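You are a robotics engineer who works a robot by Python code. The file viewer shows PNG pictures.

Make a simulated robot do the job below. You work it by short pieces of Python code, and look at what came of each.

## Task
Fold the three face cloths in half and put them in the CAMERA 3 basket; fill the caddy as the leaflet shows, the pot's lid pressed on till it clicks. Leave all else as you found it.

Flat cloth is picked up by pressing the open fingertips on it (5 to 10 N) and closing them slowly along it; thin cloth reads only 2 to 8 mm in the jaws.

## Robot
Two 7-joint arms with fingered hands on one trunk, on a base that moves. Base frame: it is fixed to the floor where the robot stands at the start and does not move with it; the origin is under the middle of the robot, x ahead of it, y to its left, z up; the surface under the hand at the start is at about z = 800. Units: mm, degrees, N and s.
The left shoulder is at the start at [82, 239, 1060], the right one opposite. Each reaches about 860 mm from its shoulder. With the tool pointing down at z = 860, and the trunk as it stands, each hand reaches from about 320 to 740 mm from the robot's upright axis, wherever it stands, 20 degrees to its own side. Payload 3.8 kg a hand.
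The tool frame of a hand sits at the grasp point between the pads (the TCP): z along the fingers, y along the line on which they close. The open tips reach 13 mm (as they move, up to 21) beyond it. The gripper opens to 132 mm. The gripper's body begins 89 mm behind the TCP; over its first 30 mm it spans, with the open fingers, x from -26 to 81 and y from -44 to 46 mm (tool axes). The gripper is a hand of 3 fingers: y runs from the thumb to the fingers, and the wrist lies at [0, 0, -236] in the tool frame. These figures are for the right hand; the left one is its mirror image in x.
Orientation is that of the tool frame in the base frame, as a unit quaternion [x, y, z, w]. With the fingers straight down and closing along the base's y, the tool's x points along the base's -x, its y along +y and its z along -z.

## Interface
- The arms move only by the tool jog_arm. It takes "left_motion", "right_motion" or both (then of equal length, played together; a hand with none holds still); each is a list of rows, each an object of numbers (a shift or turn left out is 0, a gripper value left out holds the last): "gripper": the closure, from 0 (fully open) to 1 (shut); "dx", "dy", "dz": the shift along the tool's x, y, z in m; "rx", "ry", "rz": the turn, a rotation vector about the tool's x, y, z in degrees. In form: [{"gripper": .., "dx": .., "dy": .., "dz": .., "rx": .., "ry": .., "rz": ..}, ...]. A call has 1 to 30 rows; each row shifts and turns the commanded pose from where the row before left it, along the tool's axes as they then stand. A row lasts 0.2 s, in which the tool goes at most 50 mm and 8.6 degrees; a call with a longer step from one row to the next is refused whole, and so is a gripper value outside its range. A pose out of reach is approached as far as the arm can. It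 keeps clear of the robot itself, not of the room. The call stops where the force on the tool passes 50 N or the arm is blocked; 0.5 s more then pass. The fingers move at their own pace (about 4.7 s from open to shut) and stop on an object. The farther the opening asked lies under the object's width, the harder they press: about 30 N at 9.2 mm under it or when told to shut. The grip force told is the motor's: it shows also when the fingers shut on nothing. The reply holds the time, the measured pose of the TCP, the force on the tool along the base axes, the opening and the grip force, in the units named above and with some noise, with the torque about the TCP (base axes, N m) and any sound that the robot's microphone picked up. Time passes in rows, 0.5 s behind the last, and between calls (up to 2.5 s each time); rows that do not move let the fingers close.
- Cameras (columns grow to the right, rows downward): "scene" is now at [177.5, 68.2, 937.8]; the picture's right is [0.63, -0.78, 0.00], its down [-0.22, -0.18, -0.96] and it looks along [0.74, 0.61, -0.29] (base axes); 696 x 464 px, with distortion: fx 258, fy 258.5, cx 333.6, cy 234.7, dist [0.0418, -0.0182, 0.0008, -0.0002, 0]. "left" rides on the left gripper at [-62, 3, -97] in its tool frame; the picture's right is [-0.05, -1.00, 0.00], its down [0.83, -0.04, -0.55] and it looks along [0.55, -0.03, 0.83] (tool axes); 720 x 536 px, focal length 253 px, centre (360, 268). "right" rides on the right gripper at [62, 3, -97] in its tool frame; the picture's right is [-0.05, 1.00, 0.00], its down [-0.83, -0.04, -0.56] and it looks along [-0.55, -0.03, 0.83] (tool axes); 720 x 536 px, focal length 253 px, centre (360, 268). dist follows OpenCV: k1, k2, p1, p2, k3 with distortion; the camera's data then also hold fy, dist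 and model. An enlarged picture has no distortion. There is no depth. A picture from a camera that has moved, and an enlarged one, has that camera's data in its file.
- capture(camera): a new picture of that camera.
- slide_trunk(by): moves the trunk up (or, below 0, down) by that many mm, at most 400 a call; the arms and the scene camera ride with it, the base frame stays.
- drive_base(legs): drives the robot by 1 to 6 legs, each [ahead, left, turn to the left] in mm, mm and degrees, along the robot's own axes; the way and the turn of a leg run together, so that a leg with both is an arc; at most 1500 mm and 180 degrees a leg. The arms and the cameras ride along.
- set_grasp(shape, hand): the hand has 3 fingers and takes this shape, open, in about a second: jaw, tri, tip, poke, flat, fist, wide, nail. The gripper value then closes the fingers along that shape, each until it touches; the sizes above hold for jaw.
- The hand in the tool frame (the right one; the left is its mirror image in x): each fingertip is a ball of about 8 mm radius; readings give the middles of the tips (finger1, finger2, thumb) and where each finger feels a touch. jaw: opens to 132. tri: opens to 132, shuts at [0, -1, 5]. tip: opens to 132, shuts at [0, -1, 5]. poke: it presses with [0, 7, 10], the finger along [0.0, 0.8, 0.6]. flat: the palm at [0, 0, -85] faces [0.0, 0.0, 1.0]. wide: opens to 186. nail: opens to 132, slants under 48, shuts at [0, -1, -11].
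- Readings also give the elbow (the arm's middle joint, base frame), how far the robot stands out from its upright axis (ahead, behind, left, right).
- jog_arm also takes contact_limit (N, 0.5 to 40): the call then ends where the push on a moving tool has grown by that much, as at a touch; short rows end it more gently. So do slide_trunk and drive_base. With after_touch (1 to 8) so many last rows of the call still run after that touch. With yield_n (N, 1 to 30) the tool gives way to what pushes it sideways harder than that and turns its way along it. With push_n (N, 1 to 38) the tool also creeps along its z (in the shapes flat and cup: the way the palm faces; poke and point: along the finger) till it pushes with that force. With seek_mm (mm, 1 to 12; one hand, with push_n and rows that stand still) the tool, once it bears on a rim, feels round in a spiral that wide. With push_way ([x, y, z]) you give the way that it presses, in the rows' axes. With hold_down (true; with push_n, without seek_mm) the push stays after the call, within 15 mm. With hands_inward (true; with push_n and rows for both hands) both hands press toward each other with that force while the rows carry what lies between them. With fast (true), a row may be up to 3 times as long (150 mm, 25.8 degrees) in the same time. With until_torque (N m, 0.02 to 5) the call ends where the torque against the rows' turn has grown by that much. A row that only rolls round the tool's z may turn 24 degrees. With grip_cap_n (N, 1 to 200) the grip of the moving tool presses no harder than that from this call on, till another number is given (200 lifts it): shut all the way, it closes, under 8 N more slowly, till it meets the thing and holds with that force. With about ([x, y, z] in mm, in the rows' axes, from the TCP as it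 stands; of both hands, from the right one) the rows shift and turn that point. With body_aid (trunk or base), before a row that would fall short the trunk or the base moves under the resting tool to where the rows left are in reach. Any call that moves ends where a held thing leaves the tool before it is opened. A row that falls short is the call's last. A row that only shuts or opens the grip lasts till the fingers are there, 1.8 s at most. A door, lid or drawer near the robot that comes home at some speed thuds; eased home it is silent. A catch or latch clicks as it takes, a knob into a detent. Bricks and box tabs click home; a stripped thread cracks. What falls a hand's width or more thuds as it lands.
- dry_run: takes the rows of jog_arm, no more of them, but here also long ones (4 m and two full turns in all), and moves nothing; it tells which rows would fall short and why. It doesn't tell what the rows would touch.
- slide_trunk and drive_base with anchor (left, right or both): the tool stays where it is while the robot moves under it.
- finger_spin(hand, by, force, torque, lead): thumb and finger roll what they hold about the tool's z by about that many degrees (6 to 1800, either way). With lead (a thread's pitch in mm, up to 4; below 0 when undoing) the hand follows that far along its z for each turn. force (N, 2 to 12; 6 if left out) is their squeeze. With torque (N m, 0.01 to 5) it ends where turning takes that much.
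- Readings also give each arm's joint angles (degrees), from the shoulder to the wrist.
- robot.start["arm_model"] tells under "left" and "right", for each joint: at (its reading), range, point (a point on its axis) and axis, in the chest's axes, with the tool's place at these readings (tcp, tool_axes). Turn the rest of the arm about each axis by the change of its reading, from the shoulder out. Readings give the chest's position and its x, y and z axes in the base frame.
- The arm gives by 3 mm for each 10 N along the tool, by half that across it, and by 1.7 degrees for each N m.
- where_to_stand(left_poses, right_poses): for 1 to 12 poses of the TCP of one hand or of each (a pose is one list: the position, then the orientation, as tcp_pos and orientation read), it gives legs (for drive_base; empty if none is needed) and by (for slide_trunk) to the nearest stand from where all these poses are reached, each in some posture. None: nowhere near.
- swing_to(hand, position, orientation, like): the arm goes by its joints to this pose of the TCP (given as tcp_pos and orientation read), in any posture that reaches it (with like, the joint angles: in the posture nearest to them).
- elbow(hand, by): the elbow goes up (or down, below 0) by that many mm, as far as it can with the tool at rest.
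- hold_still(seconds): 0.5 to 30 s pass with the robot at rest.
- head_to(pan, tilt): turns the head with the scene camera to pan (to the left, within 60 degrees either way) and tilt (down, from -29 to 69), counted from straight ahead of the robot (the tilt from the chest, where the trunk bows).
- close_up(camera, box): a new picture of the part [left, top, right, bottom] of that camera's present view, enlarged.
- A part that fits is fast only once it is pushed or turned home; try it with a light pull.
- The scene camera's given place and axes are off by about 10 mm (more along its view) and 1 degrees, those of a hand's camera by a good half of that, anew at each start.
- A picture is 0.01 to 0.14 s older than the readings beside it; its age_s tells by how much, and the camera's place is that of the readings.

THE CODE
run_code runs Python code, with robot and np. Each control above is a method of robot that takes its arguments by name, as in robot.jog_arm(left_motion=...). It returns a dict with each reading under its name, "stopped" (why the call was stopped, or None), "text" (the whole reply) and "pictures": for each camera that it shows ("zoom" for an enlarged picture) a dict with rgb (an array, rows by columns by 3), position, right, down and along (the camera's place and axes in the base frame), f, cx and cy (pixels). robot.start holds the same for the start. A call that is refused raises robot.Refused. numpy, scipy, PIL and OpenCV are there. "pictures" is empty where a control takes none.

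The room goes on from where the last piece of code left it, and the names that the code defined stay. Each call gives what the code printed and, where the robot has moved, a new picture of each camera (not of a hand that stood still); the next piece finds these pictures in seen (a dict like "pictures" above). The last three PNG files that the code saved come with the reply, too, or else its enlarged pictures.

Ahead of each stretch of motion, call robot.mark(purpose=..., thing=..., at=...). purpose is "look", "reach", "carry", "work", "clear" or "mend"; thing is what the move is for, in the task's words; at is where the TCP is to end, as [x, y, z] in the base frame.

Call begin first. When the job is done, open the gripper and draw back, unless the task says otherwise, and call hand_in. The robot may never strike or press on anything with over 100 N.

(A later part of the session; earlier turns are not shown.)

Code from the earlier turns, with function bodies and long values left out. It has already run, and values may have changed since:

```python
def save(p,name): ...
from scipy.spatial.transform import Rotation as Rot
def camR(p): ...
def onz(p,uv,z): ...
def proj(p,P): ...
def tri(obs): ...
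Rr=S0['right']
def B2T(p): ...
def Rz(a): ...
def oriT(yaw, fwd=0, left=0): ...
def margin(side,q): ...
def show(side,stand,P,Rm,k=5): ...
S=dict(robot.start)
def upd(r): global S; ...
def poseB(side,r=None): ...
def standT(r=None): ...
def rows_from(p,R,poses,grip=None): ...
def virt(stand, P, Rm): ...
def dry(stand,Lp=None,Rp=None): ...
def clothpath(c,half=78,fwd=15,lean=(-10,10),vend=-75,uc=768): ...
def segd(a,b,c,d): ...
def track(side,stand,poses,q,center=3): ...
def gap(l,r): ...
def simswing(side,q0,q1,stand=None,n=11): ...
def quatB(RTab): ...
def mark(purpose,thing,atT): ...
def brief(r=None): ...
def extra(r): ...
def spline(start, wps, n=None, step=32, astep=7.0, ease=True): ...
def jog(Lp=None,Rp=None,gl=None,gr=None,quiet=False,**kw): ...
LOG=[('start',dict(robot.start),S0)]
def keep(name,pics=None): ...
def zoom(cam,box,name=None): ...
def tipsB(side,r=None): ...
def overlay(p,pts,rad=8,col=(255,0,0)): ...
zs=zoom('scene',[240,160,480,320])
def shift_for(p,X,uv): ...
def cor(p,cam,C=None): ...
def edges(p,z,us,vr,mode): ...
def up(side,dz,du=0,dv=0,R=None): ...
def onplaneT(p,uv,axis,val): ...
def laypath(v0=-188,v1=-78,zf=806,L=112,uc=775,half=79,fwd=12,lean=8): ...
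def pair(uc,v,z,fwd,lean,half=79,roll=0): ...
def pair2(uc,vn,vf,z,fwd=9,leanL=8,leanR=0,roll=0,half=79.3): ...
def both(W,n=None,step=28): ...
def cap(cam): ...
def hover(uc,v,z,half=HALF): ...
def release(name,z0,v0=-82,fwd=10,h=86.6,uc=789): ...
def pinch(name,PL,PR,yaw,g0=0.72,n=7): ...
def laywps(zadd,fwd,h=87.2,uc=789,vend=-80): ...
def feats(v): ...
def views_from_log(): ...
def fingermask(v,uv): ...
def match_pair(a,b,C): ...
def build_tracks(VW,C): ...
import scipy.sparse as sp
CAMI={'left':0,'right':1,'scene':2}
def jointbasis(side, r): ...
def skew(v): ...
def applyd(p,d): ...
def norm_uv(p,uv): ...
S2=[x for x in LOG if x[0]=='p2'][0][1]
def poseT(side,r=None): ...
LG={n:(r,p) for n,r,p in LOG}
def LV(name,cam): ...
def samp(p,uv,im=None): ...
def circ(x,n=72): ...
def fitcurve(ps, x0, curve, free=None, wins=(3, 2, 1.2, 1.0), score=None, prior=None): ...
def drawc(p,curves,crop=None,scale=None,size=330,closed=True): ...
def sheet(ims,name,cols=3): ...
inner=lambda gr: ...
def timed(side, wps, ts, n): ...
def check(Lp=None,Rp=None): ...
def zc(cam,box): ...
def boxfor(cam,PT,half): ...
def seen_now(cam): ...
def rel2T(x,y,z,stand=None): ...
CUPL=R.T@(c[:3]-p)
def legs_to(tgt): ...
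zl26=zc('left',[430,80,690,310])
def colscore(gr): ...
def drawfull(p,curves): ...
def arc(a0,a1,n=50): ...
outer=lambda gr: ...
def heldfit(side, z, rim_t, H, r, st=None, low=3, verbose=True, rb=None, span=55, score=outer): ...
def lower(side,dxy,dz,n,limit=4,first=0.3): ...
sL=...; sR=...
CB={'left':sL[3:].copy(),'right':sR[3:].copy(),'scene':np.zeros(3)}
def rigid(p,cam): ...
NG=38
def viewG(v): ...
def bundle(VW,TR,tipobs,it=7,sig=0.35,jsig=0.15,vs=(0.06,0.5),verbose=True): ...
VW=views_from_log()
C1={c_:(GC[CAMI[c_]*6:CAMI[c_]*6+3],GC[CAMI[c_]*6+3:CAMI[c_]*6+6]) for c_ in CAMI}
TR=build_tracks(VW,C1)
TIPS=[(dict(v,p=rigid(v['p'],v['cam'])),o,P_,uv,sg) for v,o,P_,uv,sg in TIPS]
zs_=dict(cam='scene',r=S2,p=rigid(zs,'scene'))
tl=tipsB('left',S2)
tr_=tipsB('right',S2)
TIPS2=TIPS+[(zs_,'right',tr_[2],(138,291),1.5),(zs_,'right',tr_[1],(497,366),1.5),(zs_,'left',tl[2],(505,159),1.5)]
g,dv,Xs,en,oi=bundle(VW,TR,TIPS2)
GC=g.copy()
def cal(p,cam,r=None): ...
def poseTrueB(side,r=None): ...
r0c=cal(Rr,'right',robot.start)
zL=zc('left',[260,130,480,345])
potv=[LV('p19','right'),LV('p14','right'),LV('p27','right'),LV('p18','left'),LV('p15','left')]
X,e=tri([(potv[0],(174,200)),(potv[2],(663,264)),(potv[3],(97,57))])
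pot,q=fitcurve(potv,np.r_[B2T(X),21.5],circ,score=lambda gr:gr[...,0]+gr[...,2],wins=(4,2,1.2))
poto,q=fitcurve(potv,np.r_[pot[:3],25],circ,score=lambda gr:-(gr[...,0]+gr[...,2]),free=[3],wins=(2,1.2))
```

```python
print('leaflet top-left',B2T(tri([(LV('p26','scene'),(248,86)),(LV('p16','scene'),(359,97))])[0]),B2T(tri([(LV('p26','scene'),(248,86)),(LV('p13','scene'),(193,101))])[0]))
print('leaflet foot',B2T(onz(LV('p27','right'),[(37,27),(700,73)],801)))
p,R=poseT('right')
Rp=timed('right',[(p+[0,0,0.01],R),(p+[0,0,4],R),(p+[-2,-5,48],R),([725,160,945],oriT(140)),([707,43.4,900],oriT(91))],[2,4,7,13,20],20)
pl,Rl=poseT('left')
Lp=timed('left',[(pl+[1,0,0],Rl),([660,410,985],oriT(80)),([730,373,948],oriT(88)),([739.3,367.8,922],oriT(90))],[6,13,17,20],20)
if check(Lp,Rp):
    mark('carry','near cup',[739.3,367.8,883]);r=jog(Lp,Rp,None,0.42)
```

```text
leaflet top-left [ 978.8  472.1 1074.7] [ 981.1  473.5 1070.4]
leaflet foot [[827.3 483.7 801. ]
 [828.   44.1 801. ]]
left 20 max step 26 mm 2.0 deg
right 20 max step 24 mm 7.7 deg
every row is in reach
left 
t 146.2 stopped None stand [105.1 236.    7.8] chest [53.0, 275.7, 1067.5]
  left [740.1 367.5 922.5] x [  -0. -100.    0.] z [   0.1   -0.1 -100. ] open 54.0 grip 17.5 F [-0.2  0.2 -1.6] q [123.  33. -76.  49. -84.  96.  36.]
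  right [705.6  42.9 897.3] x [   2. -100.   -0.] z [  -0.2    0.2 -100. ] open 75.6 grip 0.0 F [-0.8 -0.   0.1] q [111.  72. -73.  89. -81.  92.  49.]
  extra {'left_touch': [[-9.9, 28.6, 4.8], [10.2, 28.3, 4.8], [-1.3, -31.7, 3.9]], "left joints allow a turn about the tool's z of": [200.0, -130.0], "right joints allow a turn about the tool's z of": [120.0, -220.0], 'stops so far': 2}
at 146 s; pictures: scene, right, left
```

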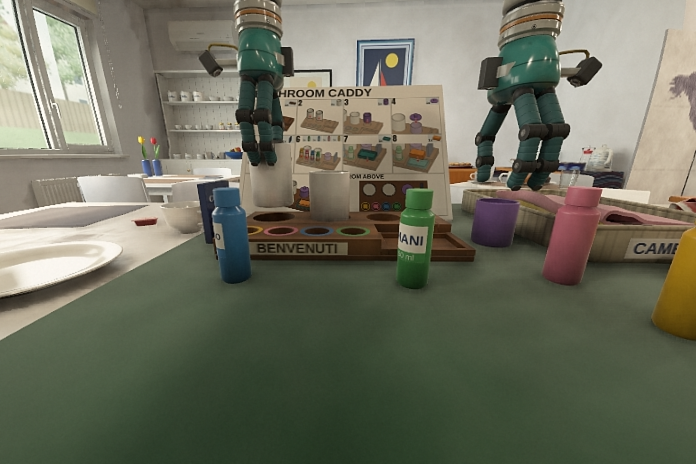

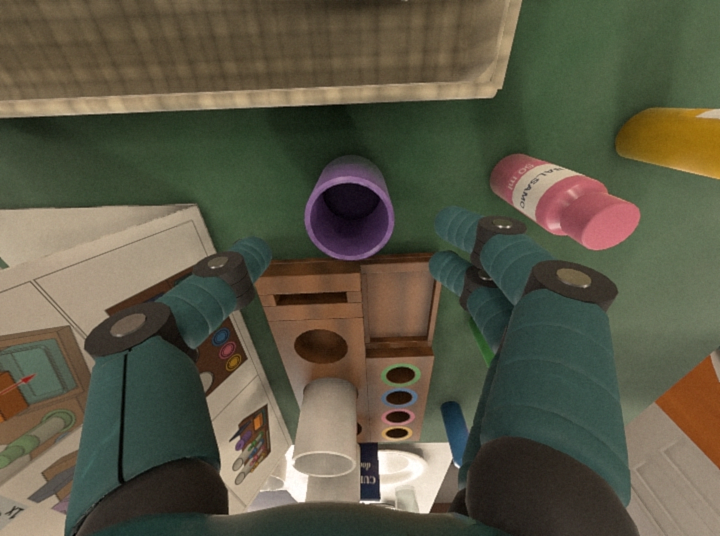

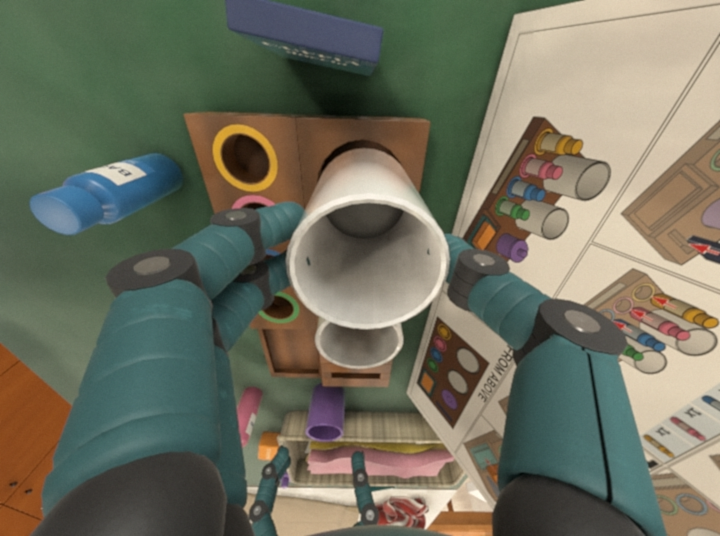

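```python
P29=keep('p29')
zL=zc('left',[260,125,480,340]);cL,bL,a2=heldfit('left',zL,CUPL,91.5,31.3)
H1,q=fitcurve([zL],[739.3,367.8,830,33.1],arc(a2-60,a2+60),free=[0,1],score=inner,wins=(4,2,1.2));print('hole',H1,q)
zR=zc('right',[280,140,420,270])
pot,q=fitcurve([zR],[707.2,43.4,861,22.2],circ,free=[0,1,3],score=lambda gr:gr[...,0]+gr[...,2],wins=(3,2,1));print('pot inner',pot,q)
poto,q=fitcurve([zR],np.r_[pot[:3],25.3],circ,score=lambda gr:-(gr[...,0]+gr[...,2]),free=[0,1,3],wins=(2,1));print('pot outer',poto,q)
save(drawfull(zL,[arc(a2-60,a2+60)(H1)[0],arc(a2-55,a2+55)(bL)[0]]),'a.png');save(drawfull(zR,[circ(pot)[0],circ(poto)[0]]),'b.png')
zbox=zc('left',[190,0,420,120]);save(zbox,'c.png')
```

```text
left rim [740.7 368.3 938.5] (57, 0.05) tool [ -0.8  -0.7 -16.1] bottom [740.6 367.8 850. ] (50, 0.11) tool [-0.4 -0.5 72.4]
hole [739.2 367.9 830.   33.1] (49, 0.15)
pot inner [708.   42.5 861.   22.5] (63, 0.03)
pot outer [708.   42.5 861.   25.6] (72, 0.04)
at 146 s; pictures: a.png, b.png, c.png
```

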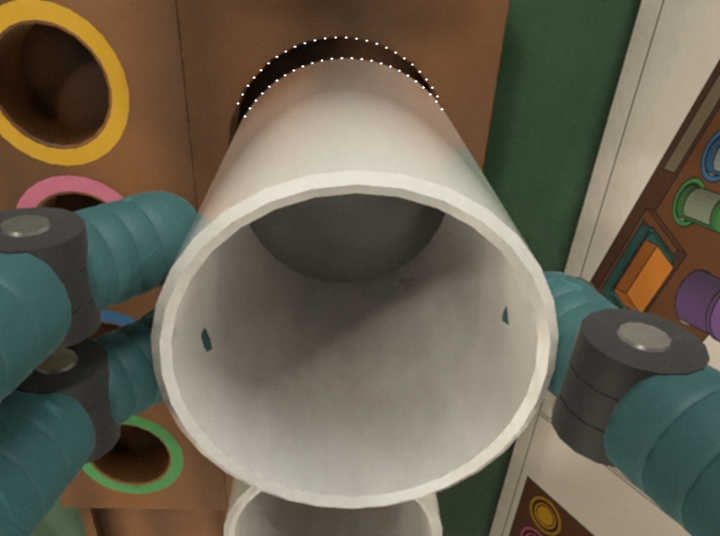

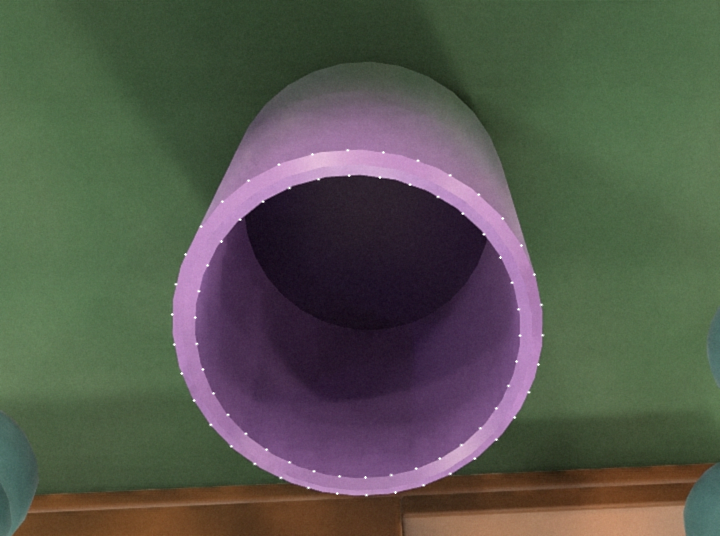

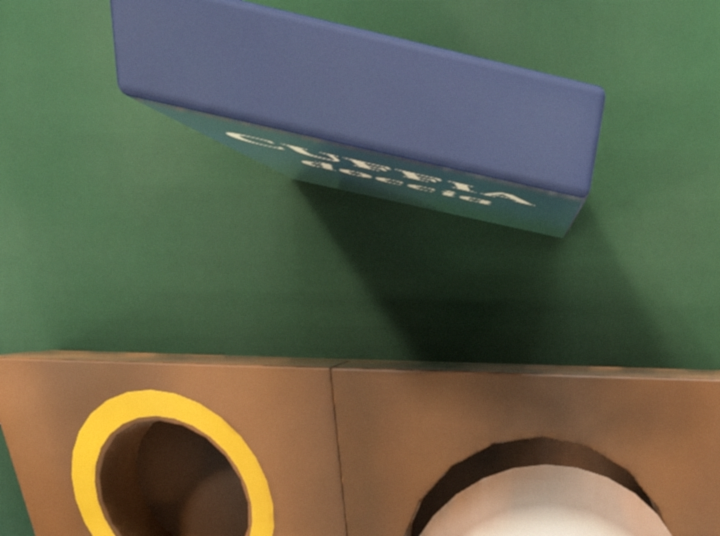

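```python
p,R=poseT('left');n=10
Lp=[(p+np.array([-1.4*min(1,(i+1)/3),0.1,-45*(i+1)/n]),R) for i in range(n)]
pr,Rr_=poseT('right');tg=np.array([708,42.5,849]);Rp=[(pr+(tg-pr)*min(1,(i+1)/8),oriT(91)) for i in range(n)]
r=jog(Lp,Rp,None,0.48,contact_limit=4)
print('cup bottom z',poseT('left')[0][2]-75)
```

```text
t 149.3 stopped stopped in row 10 (left hand): the force on the tool changed by as much as was asked; the commanded pose now lies on the row's line, as far along as the tool got stand [105.1 236.    7.8] chest [52.9, 275.7, 1067.4]
  left [738.4 366.6 882.9] x [  -0. -100.   -0.] z [   0.2    0.  -100. ] open 54.0 grip 17.9 F [-0.1  0.1 -0.4] q [120.  33. -77.  52. -85.  92.  38.]
  right [707.6  42.7 850.2] x [   2. -100.   -0.] z [  -0.1    0.1 -100. ] open 67.5 grip 0.1 F [-0.6  0.   0. ] q [107.  70. -74.  90. -84.  87.  50.]
  extra {'left_touch': [[-9.3, 27.4, 6.0], [10.0, 28.1, 4.5], [-1.3, -32.5, 3.5]], "left joints allow a turn about the tool's z of": [210.0, -130.0], "right joints allow a turn about the tool's z of": [120.0, -220.0], 'stops so far': 2, 'stopped in row 10 (left hand)': "the force on the tool changed by as much as was asked; the commanded pose now lies on the row's line, as far along as the tool got"}
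cup bottom z 807.8943362756506
at 149 s; pictures: scene, right, left
```

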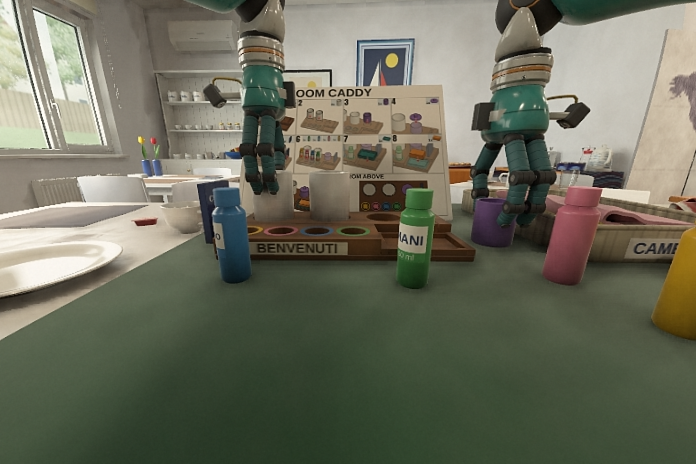

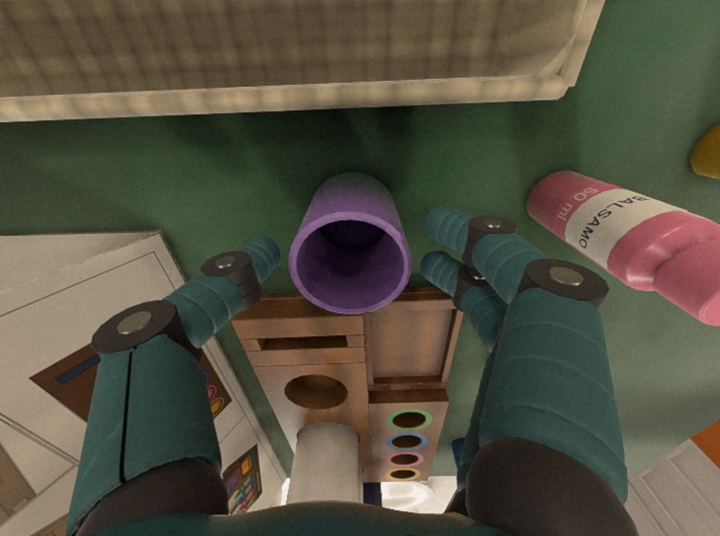

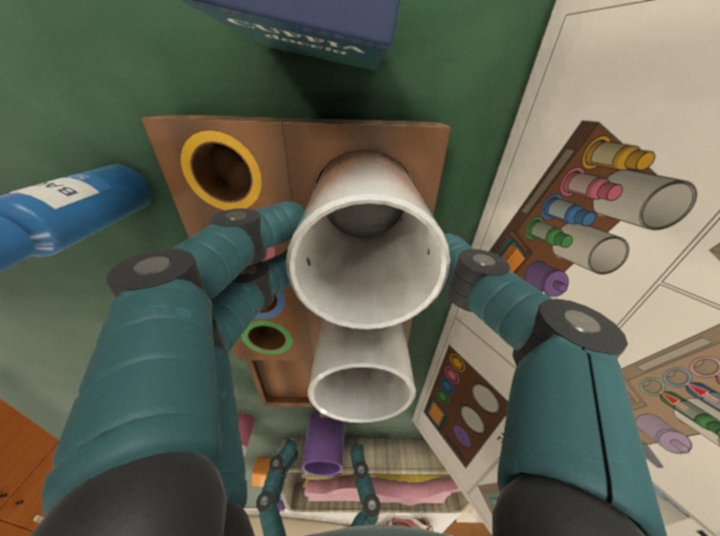

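```python
P30=keep('p30')
def rect(n=16,sides=(0,1,2,3),frac=0.8):
    # x = [u,v,z,half length,half width,yaw]
    def f(x):
        a=Rz(x[5])[:,0];b=Rz(x[5])[:,1];c=np.array(x[:3]);t=np.linspace(-frac,frac,n)[:,None];P=[];Nn=[]
        for k,(d,h,e,l) in enumerate(((a,x[3],b,x[4]),(b,x[4],a,x[3]),(-a,x[3],b,x[4]),(-b,x[4],a,x[3]))):
            if k in sides: P.append(c+d*h+e*l*t);Nn.append(np.tile(d,(n,1)))
        return np.vstack(P),np.vstack(Nn)
    return f
l26=LV('p26','left');r27=LV('p27','right');r28=LV('p28','right');l29=LV('p29','left');r29=LV('p29','right');r30=LV('p30','right');r19=LV('p19','right');r26=LV('p26','right')
zl26c=cal(dict(zoomsrc:=zl26),'left',LG['p26'][0]) if False else None
for a,b,c in (((121,92),(88,290),(557,131)),((588,195),(47,208),(634,110))):
    X,e=tri([(zbox,a),(r27,b)]);print(B2T(X),e)
print('foot',B2T(onz(zbox,[(295,180),(563,237)],801)))
for zt in (877,): print(B2T(onz(zbox,[(121,93),(588,196),(604,89)],zt)))
zs30=zc('right',[240,320,380,424]);save(zs30,'b.png')
slot,q=fitcurve([r27,r28,r19,zs30,r29],[746,129,830,31.5,6.5,1.6],rect(),score=inner,wins=(3,2,1.2));print('slot',slot,q)
sheet([drawc(p,[rect()(slot)[0]]) for p in (r27,r28,r19,zs30,r29)],'a.png')
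```

```text
[688.9 443.5 894.9] [2.5, 2.5]
[743.1 437.3 892.4] [2.0, 2.0]
foot [[683.5 444.  801. ]
 [741.1 437.3 801. ]]
[[679.4 445.1 877. ]
 [742.  437.7 877. ]
 [743.1 448.8 877. ]]
slot [746.  127.9 828.9  31.1   6.5   1.5] (278, 0.33)
at 149 s; pictures: b.png, a.png
```

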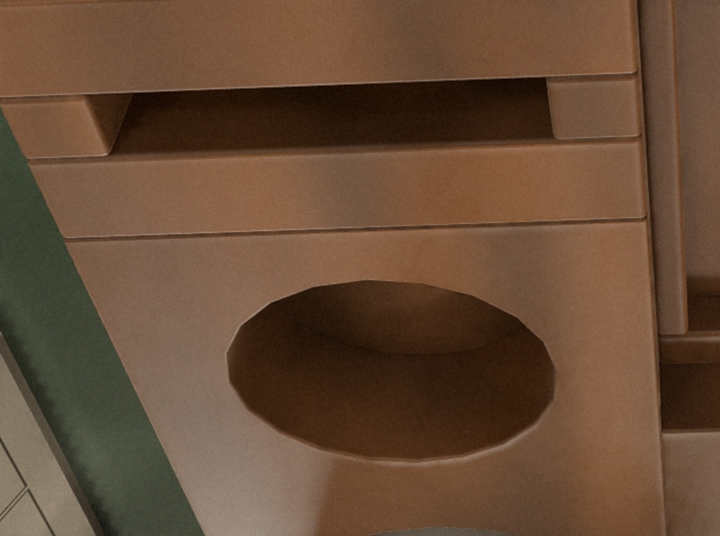

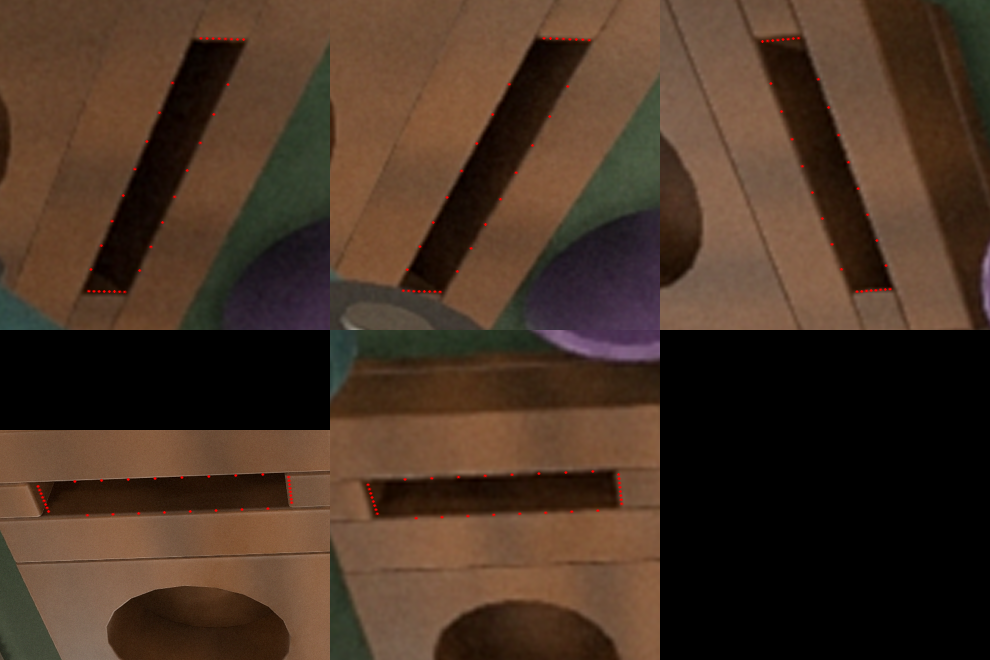

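```python
mark('reach','pot',[708,42.5,850])
r=upd(robot.jog_arm(left_motion=[{'gripper':0.42}],right_motion=[{'gripper':1.0}],grip_cap_n=15));brief();extra(r)
zR=zc('right',[265,150,435,325]);
pc,q=fitcurve([zR],[708,42.5,861,25.6],circ,score=lambda gr:-(gr[...,0]+gr[...,2]),free=[0,1,2],wins=(2,1));p,R=poseT('right');POTR=R.T@(pc[:3]-p);print(pc,q,POTR)
d=B2T(zR['position'])-pc[:3];a=np.degrees(np.arctan2(d[1],d[0]))
pot_sc=lambda gr:np.linalg.norm(gr,axis=2)
pb,q=fitcurve([zR],[pc[0],pc[1],804,25.6],arc(a-55,a+55),free=[0,1],score=pot_sc,wins=(3,2,1.2));print('bottom at grasp',pb,q,R.T@(pb[:3]-p));POTB0=R.T@(pb[:3]-p);POTBIAS=R.T@np.r_[pc[:2]-pb[:2],0]
save(drawfull(zR,[circ(pc)[0],arc(a-55,a+55)(pb)[0]]),'a.png')
pl,Rl=poseT('left')
Lp=timed('left',[(pl+[0,0,25],Rl),(pl+[-2,6,55],oriT(80)),([716,420,948],oriT(25,8)),([708,446.3,918],oriT(-6.6,12))],[2,4,11,16],16)
Rp=timed('right',[(p+[0,0,25],R),(p+[6,25,62],R),([738,170,912],oriT(91)),([744.3,193,895],oriT(91))],[3,6,13,16],16)
if r['right_grip_force']>10 and check(Lp,Rp):
    mark('carry','pot',[744.3,193,857]);r=jog(Lp,Rp,[None]*3+[0.8]*13,None)
```

```text
t 151.0 stopped None stand [105.1 236.    7.8] chest [53.0, 275.7, 1067.4]
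  left [738.5 366.8 882.9] x [  -0. -100.    0.] z [   0.    -0.1 -100. ] open 76.8 grip 0.1 F [-0.2  0.4 -0.1] q [120.  33. -77.  52. -85.  92.  38.]
  right [707.8  42.7 850.3] x [   2. -100.   -0.] z [  -0.1    0.1 -100. ] open 42.3 grip 15.2 F [-0.5 -0.1 -0.1] q [107.  70. -74.  90. -84.  87.  50.]
  extra {'left_mean force': [-0.29, 0.11, -0.01], 'right_mean force': [-0.52, -0.35, 0.13], 'right_touch': [[11.5, 24.1, 4.8], [-9.9, 23.8, 5.7], [0.9, -23.7, 4.7]], "left joints allow a turn about the tool's z of": [210.0, -130.0], "right joints allow a turn about the tool's z of": [120.0, -220.0], 'stops so far': 2}
[707.3  41.7 861.8  25.6] (70, 0.08) [  1.    0.6 -11.6]
bottom at grasp [707.7  42.5 804.   25.6] (50, 0.03) [ 0.2  0.1 46.3]
left 16 max step 18 mm 7.9 deg
right 16 max step 19 mm 0.0 deg
every row is in reach
left 
t 154.7 stopped None stand [105.1 236.    7.8] chest [53.1, 275.6, 1067.4]
  left [707.6 446.7 917. ] x [-97.  12. -20.] z [ 20.6   0.1 -97.9] open 26.7 grip 0.0 F [-0.4  0.7  0.3] q [116.  56. -73.  85. -92.  86. -49.]
  right [745.1 192.8 895.5] x [   2. -100.   -0.] z [   0.2    0.1 -100. ] open 42.0 grip 14.9 F [-0.6 -0.1 -0.3] q [117.  46. -74.  66. -85.  94.  53.]
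  extra {'right_touch': [[12.0, 24.1, 4.1], [-10.7, 23.5, 6.9], [0.7, -24.7, 4.3]], "left joints allow a turn about the tool's z of": [120.0, -220.0], "right joints allow a turn about the tool's z of": [120.0, -220.0], 'stops so far': 2}
at 155 s; pictures: scene, right, left, a.png
```

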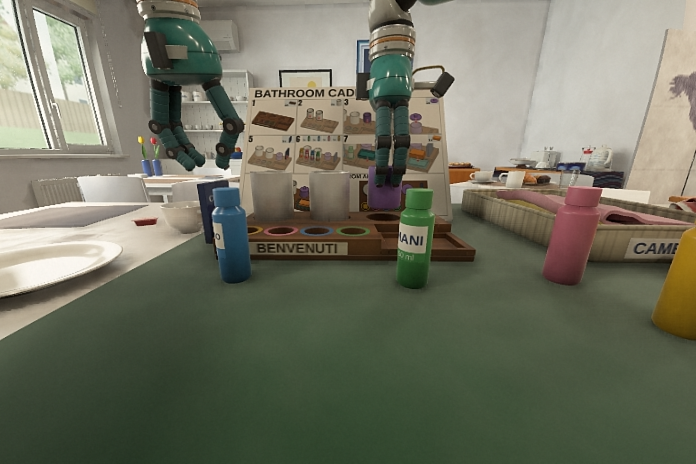

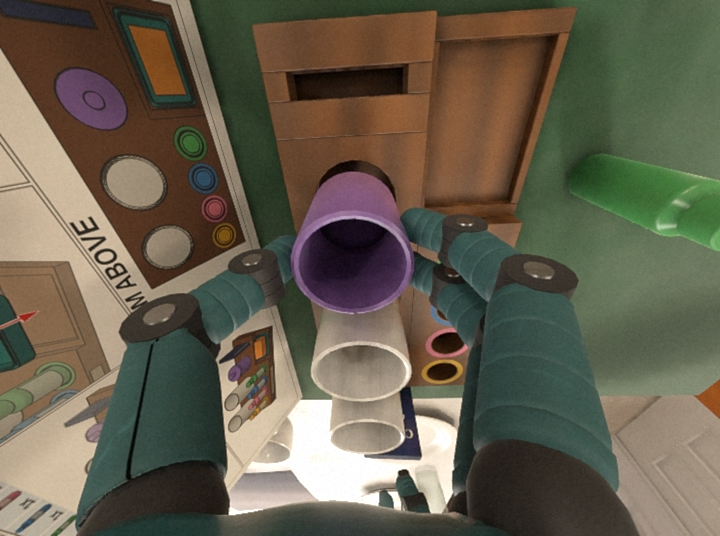

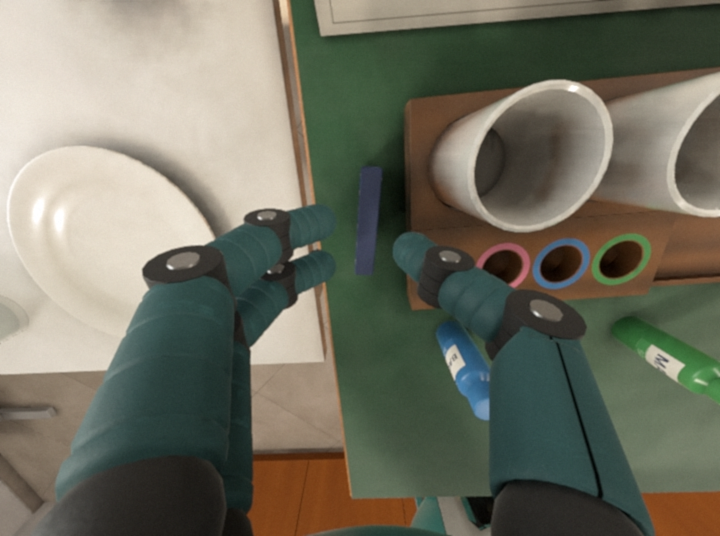

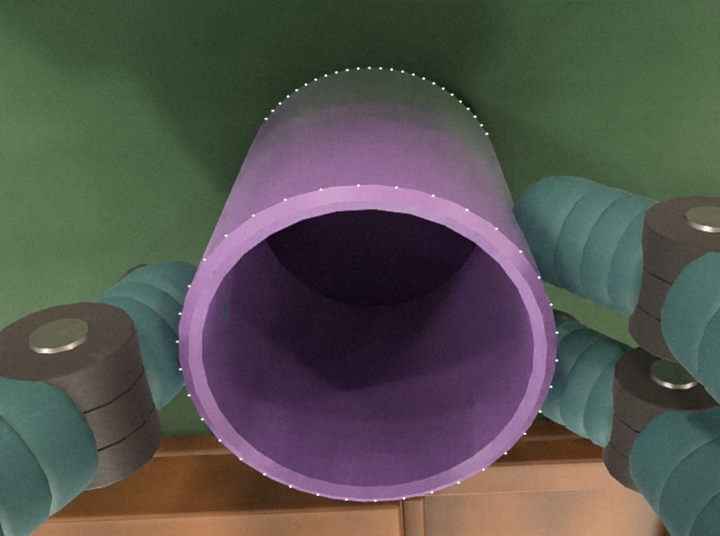

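```python
P31=keep('p31')
zR=zc('right',[265,145,435,320]);p,R=poseT('right')
pc,q=fitcurve([zR],np.r_[p+R@POTR,25.6],circ,score=lambda gr:-(gr[...,0]+gr[...,2]),free=[0,1,2],wins=(2,1));print('rim',pc,q,R.T@(pc[:3]-p))
d=B2T(zR['position'])-pc[:3];a=np.degrees(np.arctan2(d[1],d[0]))
pb,q=fitcurve([zR],np.r_[p+R@POTB0,25.6],arc(a-55,a+55),free=[0,1],score=lambda gr:-gr[...,2],wins=(3,2,1.2));print('bottom',pb,q,R.T@(pb[:3]-p))
H3,q=fitcurve([zR],[744.3,193,829.5,27.2],arc(a-58,a+58),free=[0,1],score=inner,wins=(3,2,1.2));print('hole',H3,q)
print('hole, full views',fitcurve([zs30,r29],[744.3,193,829.5,27.2],circ,free=[0,1,3],score=inner,wins=(3,2,1.2)))
save(drawfull(zR,[arc(a-58,a+58)(H3)[0],arc(a-55,a+55)(pb)[0]]),'a.png')
zb=zc('left',[290,150,450,290])
bx,q=fitcurve([zb,zbox],[713,445.7,888,29,5,-6.6],rect(),wins=(3,2,1));print('box',bx,q)
sheet([drawc(zb,[rect()(bx)[0]],size=450),drawc(zbox,[rect()(bx)[0]],size=450)],'b.png',2)
zrec=zc('right',[270,0,600,240]);save(zrec,'c.png')
```

```text
rim [744.6 191.9 906.8  25.6] (62, 0.07) [  0.8   0.5 -11.4]
bottom [745.3 192.4 849.2  25.6] (50, 0.04) [ 0.4 -0.1 46.3]
hole [744.8 192.  829.5  27.2] (50, 0.1)
hole, full views (array([745.5, 192.8, 829.5,  27.1]), (115, 0.16))
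box [713.7 445.2 888.2  29.7   5.4  -7. ] (104, 0.06)
at 155 s; pictures: a.png, b.png, c.png
```

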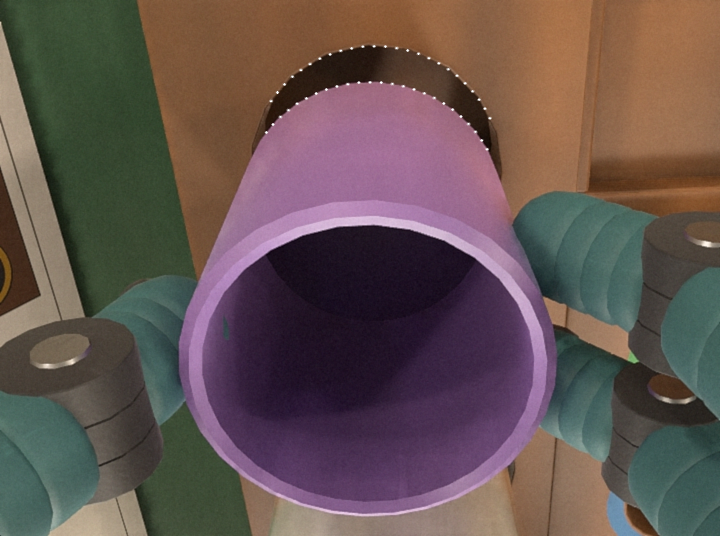

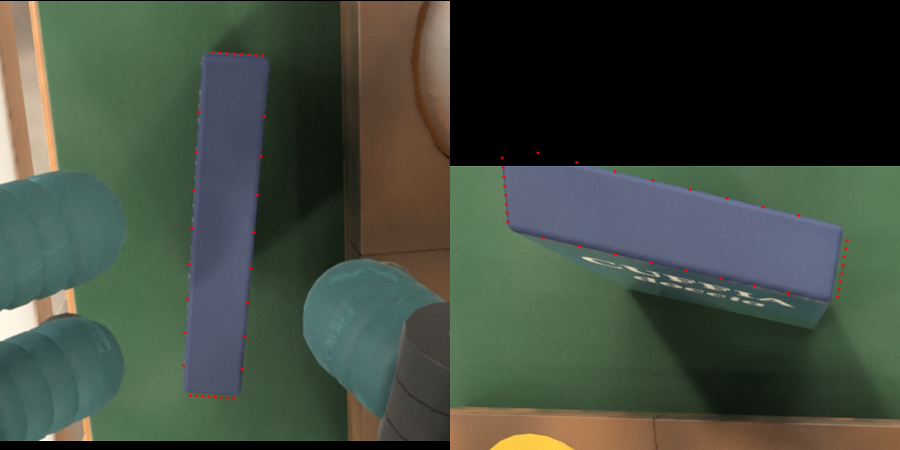

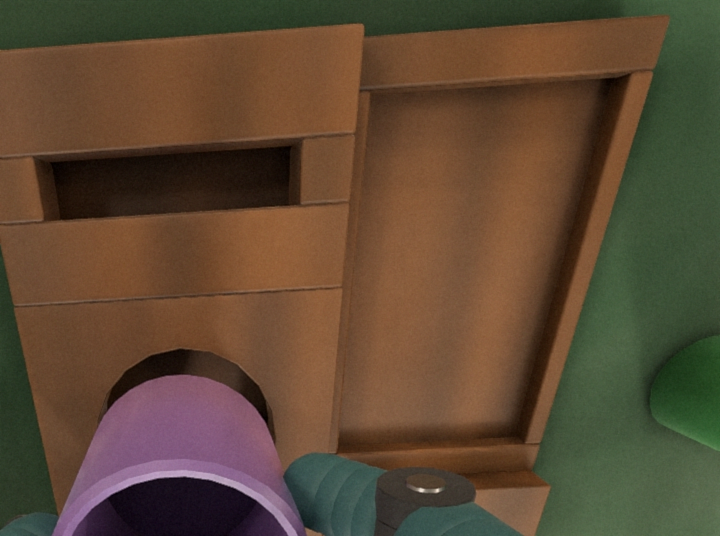

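```python
p,R=poseT('right');n=10
Rp=[(p+np.array([-0.4,-0.3,-44*(i+1)/n]),R) for i in range(n)]
pl,_=poseT('left');tg=np.array([712.7,445.4,879.5]);Lp=[(pl+(tg-pl)*min(1,(i+1)/7),oriT(-7,12)) for i in range(n)]
r=jog(Lp,Rp,0.83,None,contact_limit=4)
print('pot bottom z',poseT('right')[0][2]-49.3)
```

```text
t 157.5 stopped stopped in row 10 (right hand): the force on the tool changed by as much as was asked; the commanded pose now lies on the row's line, as far along as the tool got stand [105.1 236.    7.8] chest [52.8, 275.6, 1067.4]
  left [711.9 444.6 879.4] x [-97.  12. -21.] z [ 20.7  -0.2 -97.8] open 21.6 grip 0.1 F [-0.3  0.6  0.5] q [113.  55. -74.  84. -94.  83. -49.]
  right [744.4 192.4 858.3] x [   2. -100.   -0.] z [   0.1    0.3 -100. ] open 42.0 grip 14.9 F [-0.5 -0.2  1.2] q [114.  45. -75.  68. -87.  90.  54.]
  extra {'right_touch': [[11.1, 24.4, 4.7], [-9.3, 23.0, 3.9], [1.0, -22.9, 4.1]], "left joints allow a turn about the tool's z of": [120.0, -220.0], "right joints allow a turn about the tool's z of": [120.0, -220.0], 'stops so far': 2, 'stopped in row 10 (right hand)': "the force on the tool changed by as much as was asked; the commanded pose now lies on the row's line, as far along as the tool got"}
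pot bottom z 809.0480766043867
at 157 s; pictures: scene, right, left
```

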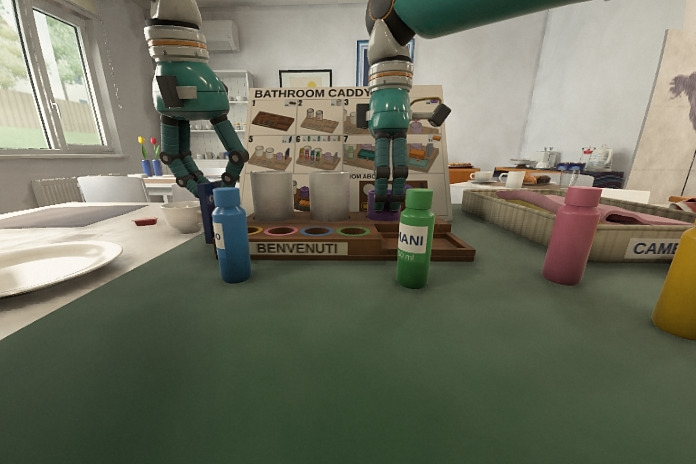

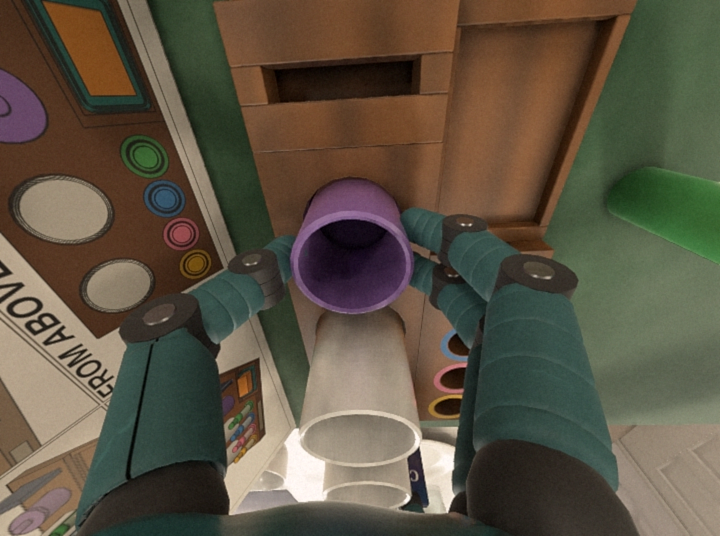

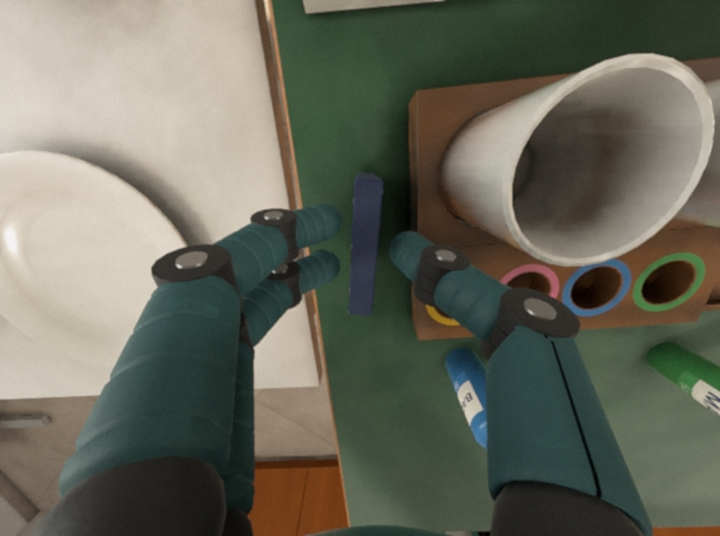

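```python
P32=keep('p32')
mark('reach','shower-cap box',[712.7,445.4,879.5])
r=upd(robot.jog_arm(left_motion=[{'gripper':1.0}],right_motion=[{'gripper':0.58}],grip_cap_n=10));brief();extra(r);print(r['left_fingertips'])
zb=zc('left',[280,150,460,335]);save(zb,'a.png')
bx2,q=fitcurve([zb],bx,rect(),free=[0,1,5],wins=(3,2,1));print('box',bx2,q)
lidv=[LV('p11','left'),LV('p12','left'),LV('p13','left'),LV('p23','right'),LV('p18','left'),LV('p5','left'),LV('p20','right')]
X,e=tri([(lidv[0],(534,26)),(lidv[1],(459,49)),(lidv[3],(422,205)),(lidv[4],(481,195))]);print(B2T(X),e)
pur=lambda gr:-(gr[...,2]-gr[...,1])
lid,q=fitcurve(lidv,np.r_[B2T(X)[:2],810,27],circ,score=pur,wins=(4,2,1.2));print('disc',lid,q)
s13=LV('p13','scene');s19=LV('p5','scene')
knob=np.r_[lid[:2],B2T(X)[2],8]
sheet([drawc(p,[circ(lid)[0],circ(knob)[0]]) for p in lidv+[s13,s19]],'b.png')
```

```text
t 158.7 stopped None stand [105.1 236.    7.8] chest [53.0, 275.7, 1067.4]
  left [712.1 444.8 879.4] x [-97.  12. -21.] z [ 20.7  -0.2 -97.8] open 7.2 grip 10.1 F [-0.3  0.6  0.4] q [113.  55. -74.  84. -94.  83. -49.]
  right [744.6 192.4 857.9] x [   2. -100.   -0.] z [   0.2    0.1 -100. ] open 54.9 grip 0.0 F [-0.6 -0.1  0. ] q [114.  45. -75.  68. -87.  90.  54.]
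  extra {'left_mean force': [-0.5, 0.42, 0.69], 'left_touch': [[-10.4, 5.4, 5.0], [11.9, 6.2, 5.2], [-0.3, -5.4, 3.7]], 'right_mean force': [-0.53, -0.28, 0.66], "left joints allow a turn about the tool's z of": [120.0, -220.0], "right joints allow a turn about the tool's z of": [120.0, -220.0], 'stops so far': 2}
[[-12.1, 10.9, 5.0], [11.8, 11.4, 4.9], [-0.2, -11.3, 4.3]]
box [714.6 445.2 888.2  29.7   5.4  -9.7] (55, 0.08)
[ 601.9 -322.4  825.1] [0.6, 0.8, 0.7, 0.7]
disc [ 601.4 -323.   805.8   27.4] (433, 0.41)
at 159 s; pictures: scene, right, left, a.png, b.png
```

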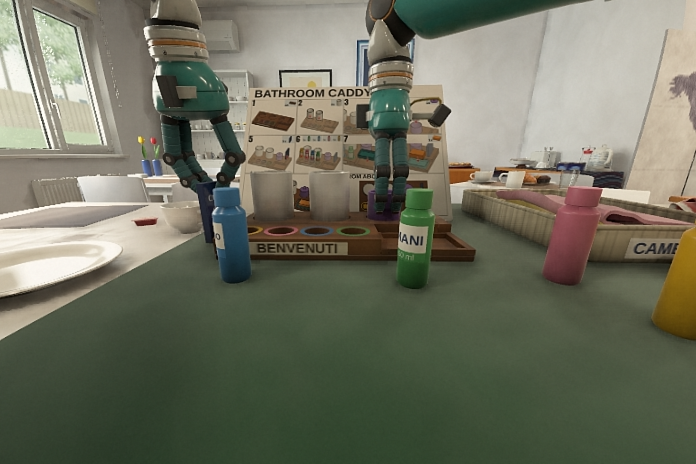

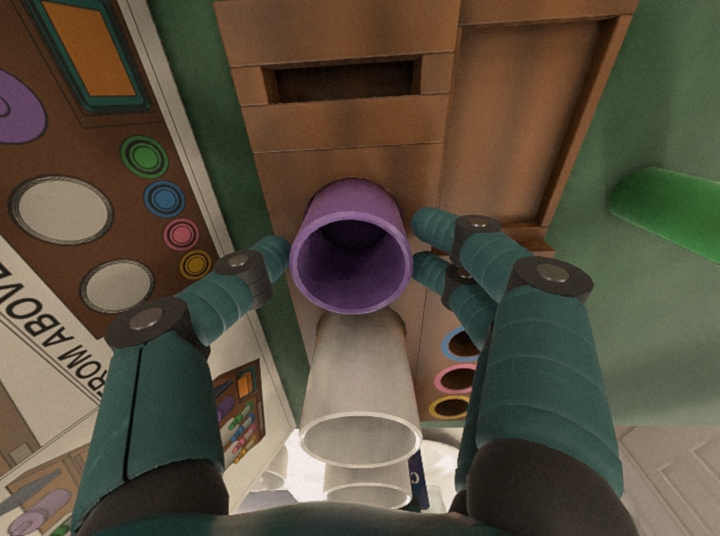

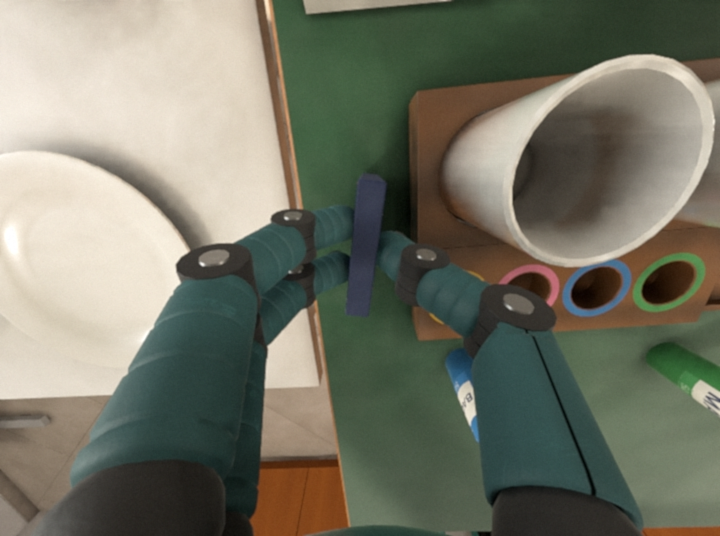

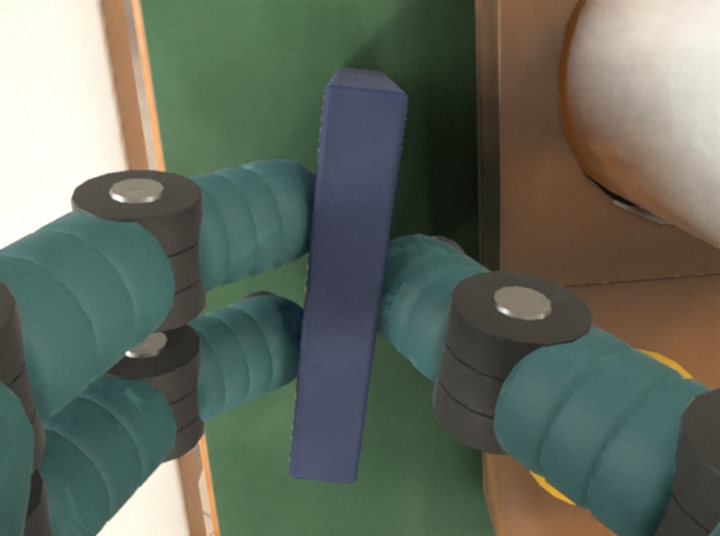

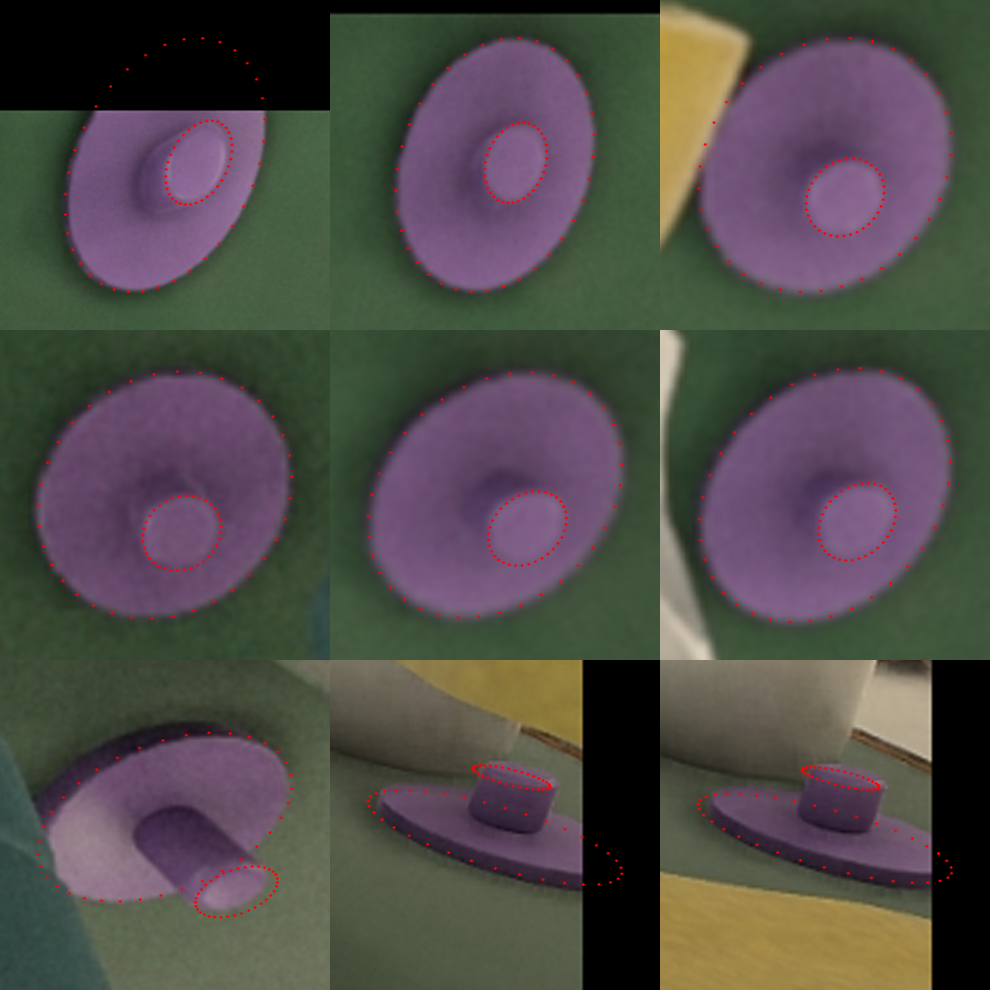

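```python
pl,Rl=poseT('left');RBOX0=Rl.copy();BOXT=Rl.T@(bx2[:3]-pl);BOXR=Rl.T@Rz(bx2[5]);print(BOXT)
B_=(120,110,10)
def pre(PT,stand):
    # where the hand must be now, so that the walk to 'stand' brings it to PT
    rel=Rz(-stand[2])@(np.array(PT,float)-np.array([stand[0],stand[1],0]));return rel2T(*rel)
p,R=poseT('right');tR=pre([601.4,-323,880],B_);tL=pre([625,365,990],B_);print(tR,tL)
Rp=timed('right',[(p+[0,0,25],R),(p+[-5,-20,65],R),([670,10,945],oriT(90)),([600,-150,915],oriT(89)),(tR,oriT(89))],[2,4,9,14,17],17)
Lp=timed('left',[(pl+[0,1,25],Rl),(pl+[-25,12,85],Rl),(tL,oriT(2,12))],[3,8,15],17)
if check(Lp,Rp):
    mark('reach',"pot's lid",[601.4,-323,880]);r=jog(Lp,Rp,None,[None]*4+[0.77]*13)
    if not r['stopped']:
        r=upd(robot.drive_base(legs=legs_to(B_)));brief();extra(r)
```

```text
[-4.2  0.9 -8.1]
[ 569.5 -215.1  880. ] [619.5 471.5 990. ]
left 17 max step 15 mm 1.3 deg
right 17 max step 42 mm 0.2 deg
every row is in reach
left 
t 162.7 stopped None stand [105.1 236.    7.8] chest [53.1, 275.8, 1067.4]
  left [618.7 472.  989.2] x [-98.  -3. -21.] z [ 21.1   0.3 -97.7] open 7.2 grip 9.5 F [-0.   0.5 -0.1] q [120.  70. -66. 104. -84.  94. -32.]
  right [ 568.4 -215.7  878.7] x [  -2. -100.   -0.] z [  -0.6    0.3 -100. ] open 29.7 grip 0.1 F [-0.6 -0.1 -0.1] q [ 91. 117. -72. 108. -72.  78.  22.]
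  extra {'left_touch': [[-11.4, 5.8, 5.2], [11.1, 5.8, 4.7], [0.0, -5.1, 4.0]], "left joints allow a turn about the tool's z of": [140.0, -200.0], "right joints allow a turn about the tool's z of": [150.0, -190.0], 'stops so far': 2}
t 164.5 stopped None stand [118.2 104.8   9.3] chest [111.2, 164.4, 1067.5]
  left [624.3 362.3 989.6] x [-98.  -7. -21.] z [ 21.1   0.8 -97.7] open 7.2 grip 9.7 F [-0.5  0.5 -0.2] q [120.  70. -66. 104. -84.  94. -32.]
  right [ 597.1 -326.1  879.4] x [   2. -100.   -0.] z [  -0.6    0.3 -100. ] open 29.7 grip 0.3 F [-0.5 -0.  -0.2] q [ 91. 117. -72. 108. -72.  78.  22.]
  extra {'left_touch': [[-10.8, 6.2, 5.1], [11.6, 5.3, 5.0], [0.0, -5.1, 4.2]], 'stops so far': 2}
at 165 s; pictures: scene, right, left
```

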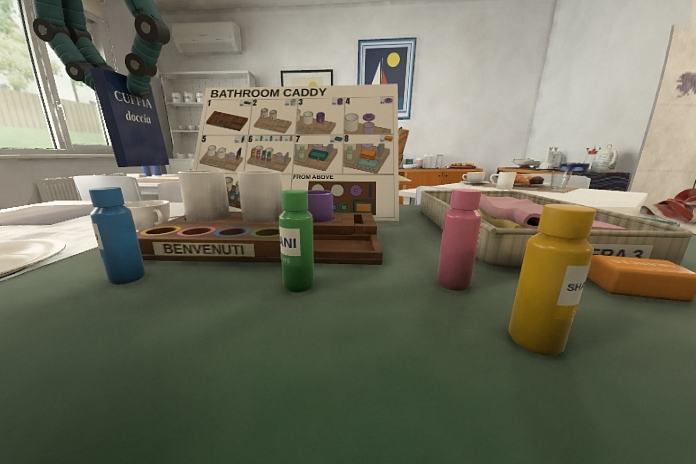

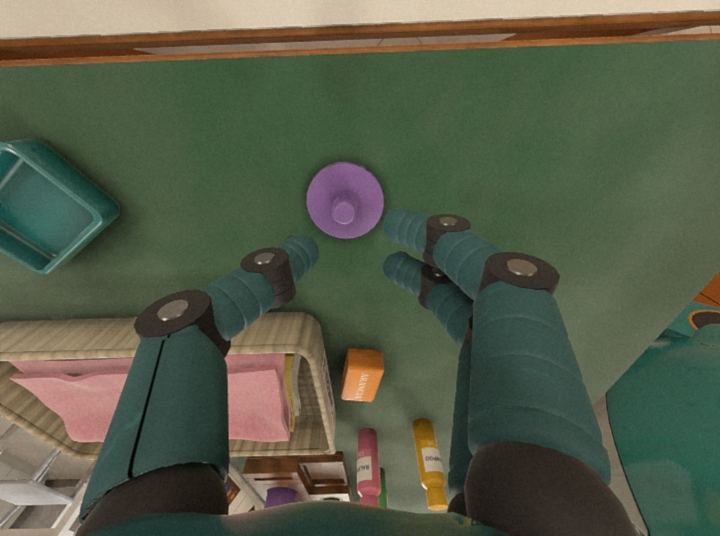

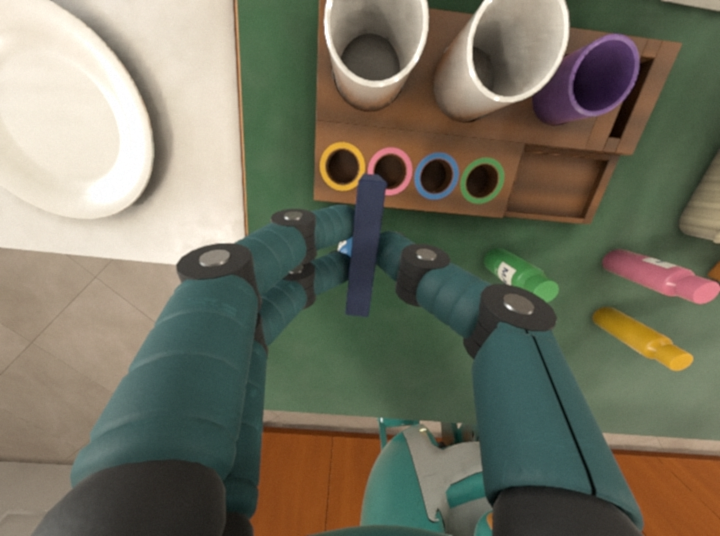

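```python
P33=keep('p33')
zR=zc('right',[285,150,405,250])
lid,q=fitcurve([zR],[601.4,-323,805.5,26.8],circ,free=[0,1,3],score=pur,wins=(4,2,1));print('disc',lid,q)
kn,q=fitcurve([zR],[lid[0],lid[1],825,7.3],circ,free=[0,1,3],wins=(2,1));print('knob',kn,q)
save(drawfull(zR,[circ(lid)[0],circ(kn)[0]]),'a.png')
tgt=np.array([lid[0]+1.5,lid[1],823.0])
Rp=timed('right',[(tgt+[0,0,18],oriT(91)),(tgt,oriT(91))],[3,6],6)
far=[(np.array([620,-250,930.]),oriT(91)),(np.array([700,60,940.]),oriT(91)),(np.array([745,192,915.]),oriT(91)),(np.array([745,192,880.]),oriT(91))]
print(dry(None,None,Rp+far)['text'][:400])
```

```text
disc [ 603.4 -324.   805.5   27.3] (72, 0.2)
knob [ 603.8 -324.6  825.     7.2] (61, 0.19)
every row is in reach
right fingertips at the last pose, as now bent (base frame): [[605.0, 433.0, 880.0], [596.0, 456.0, 879.0], [644.0, 463.0, 881.0]]
at 165 s; pictures: scene, a.png
```

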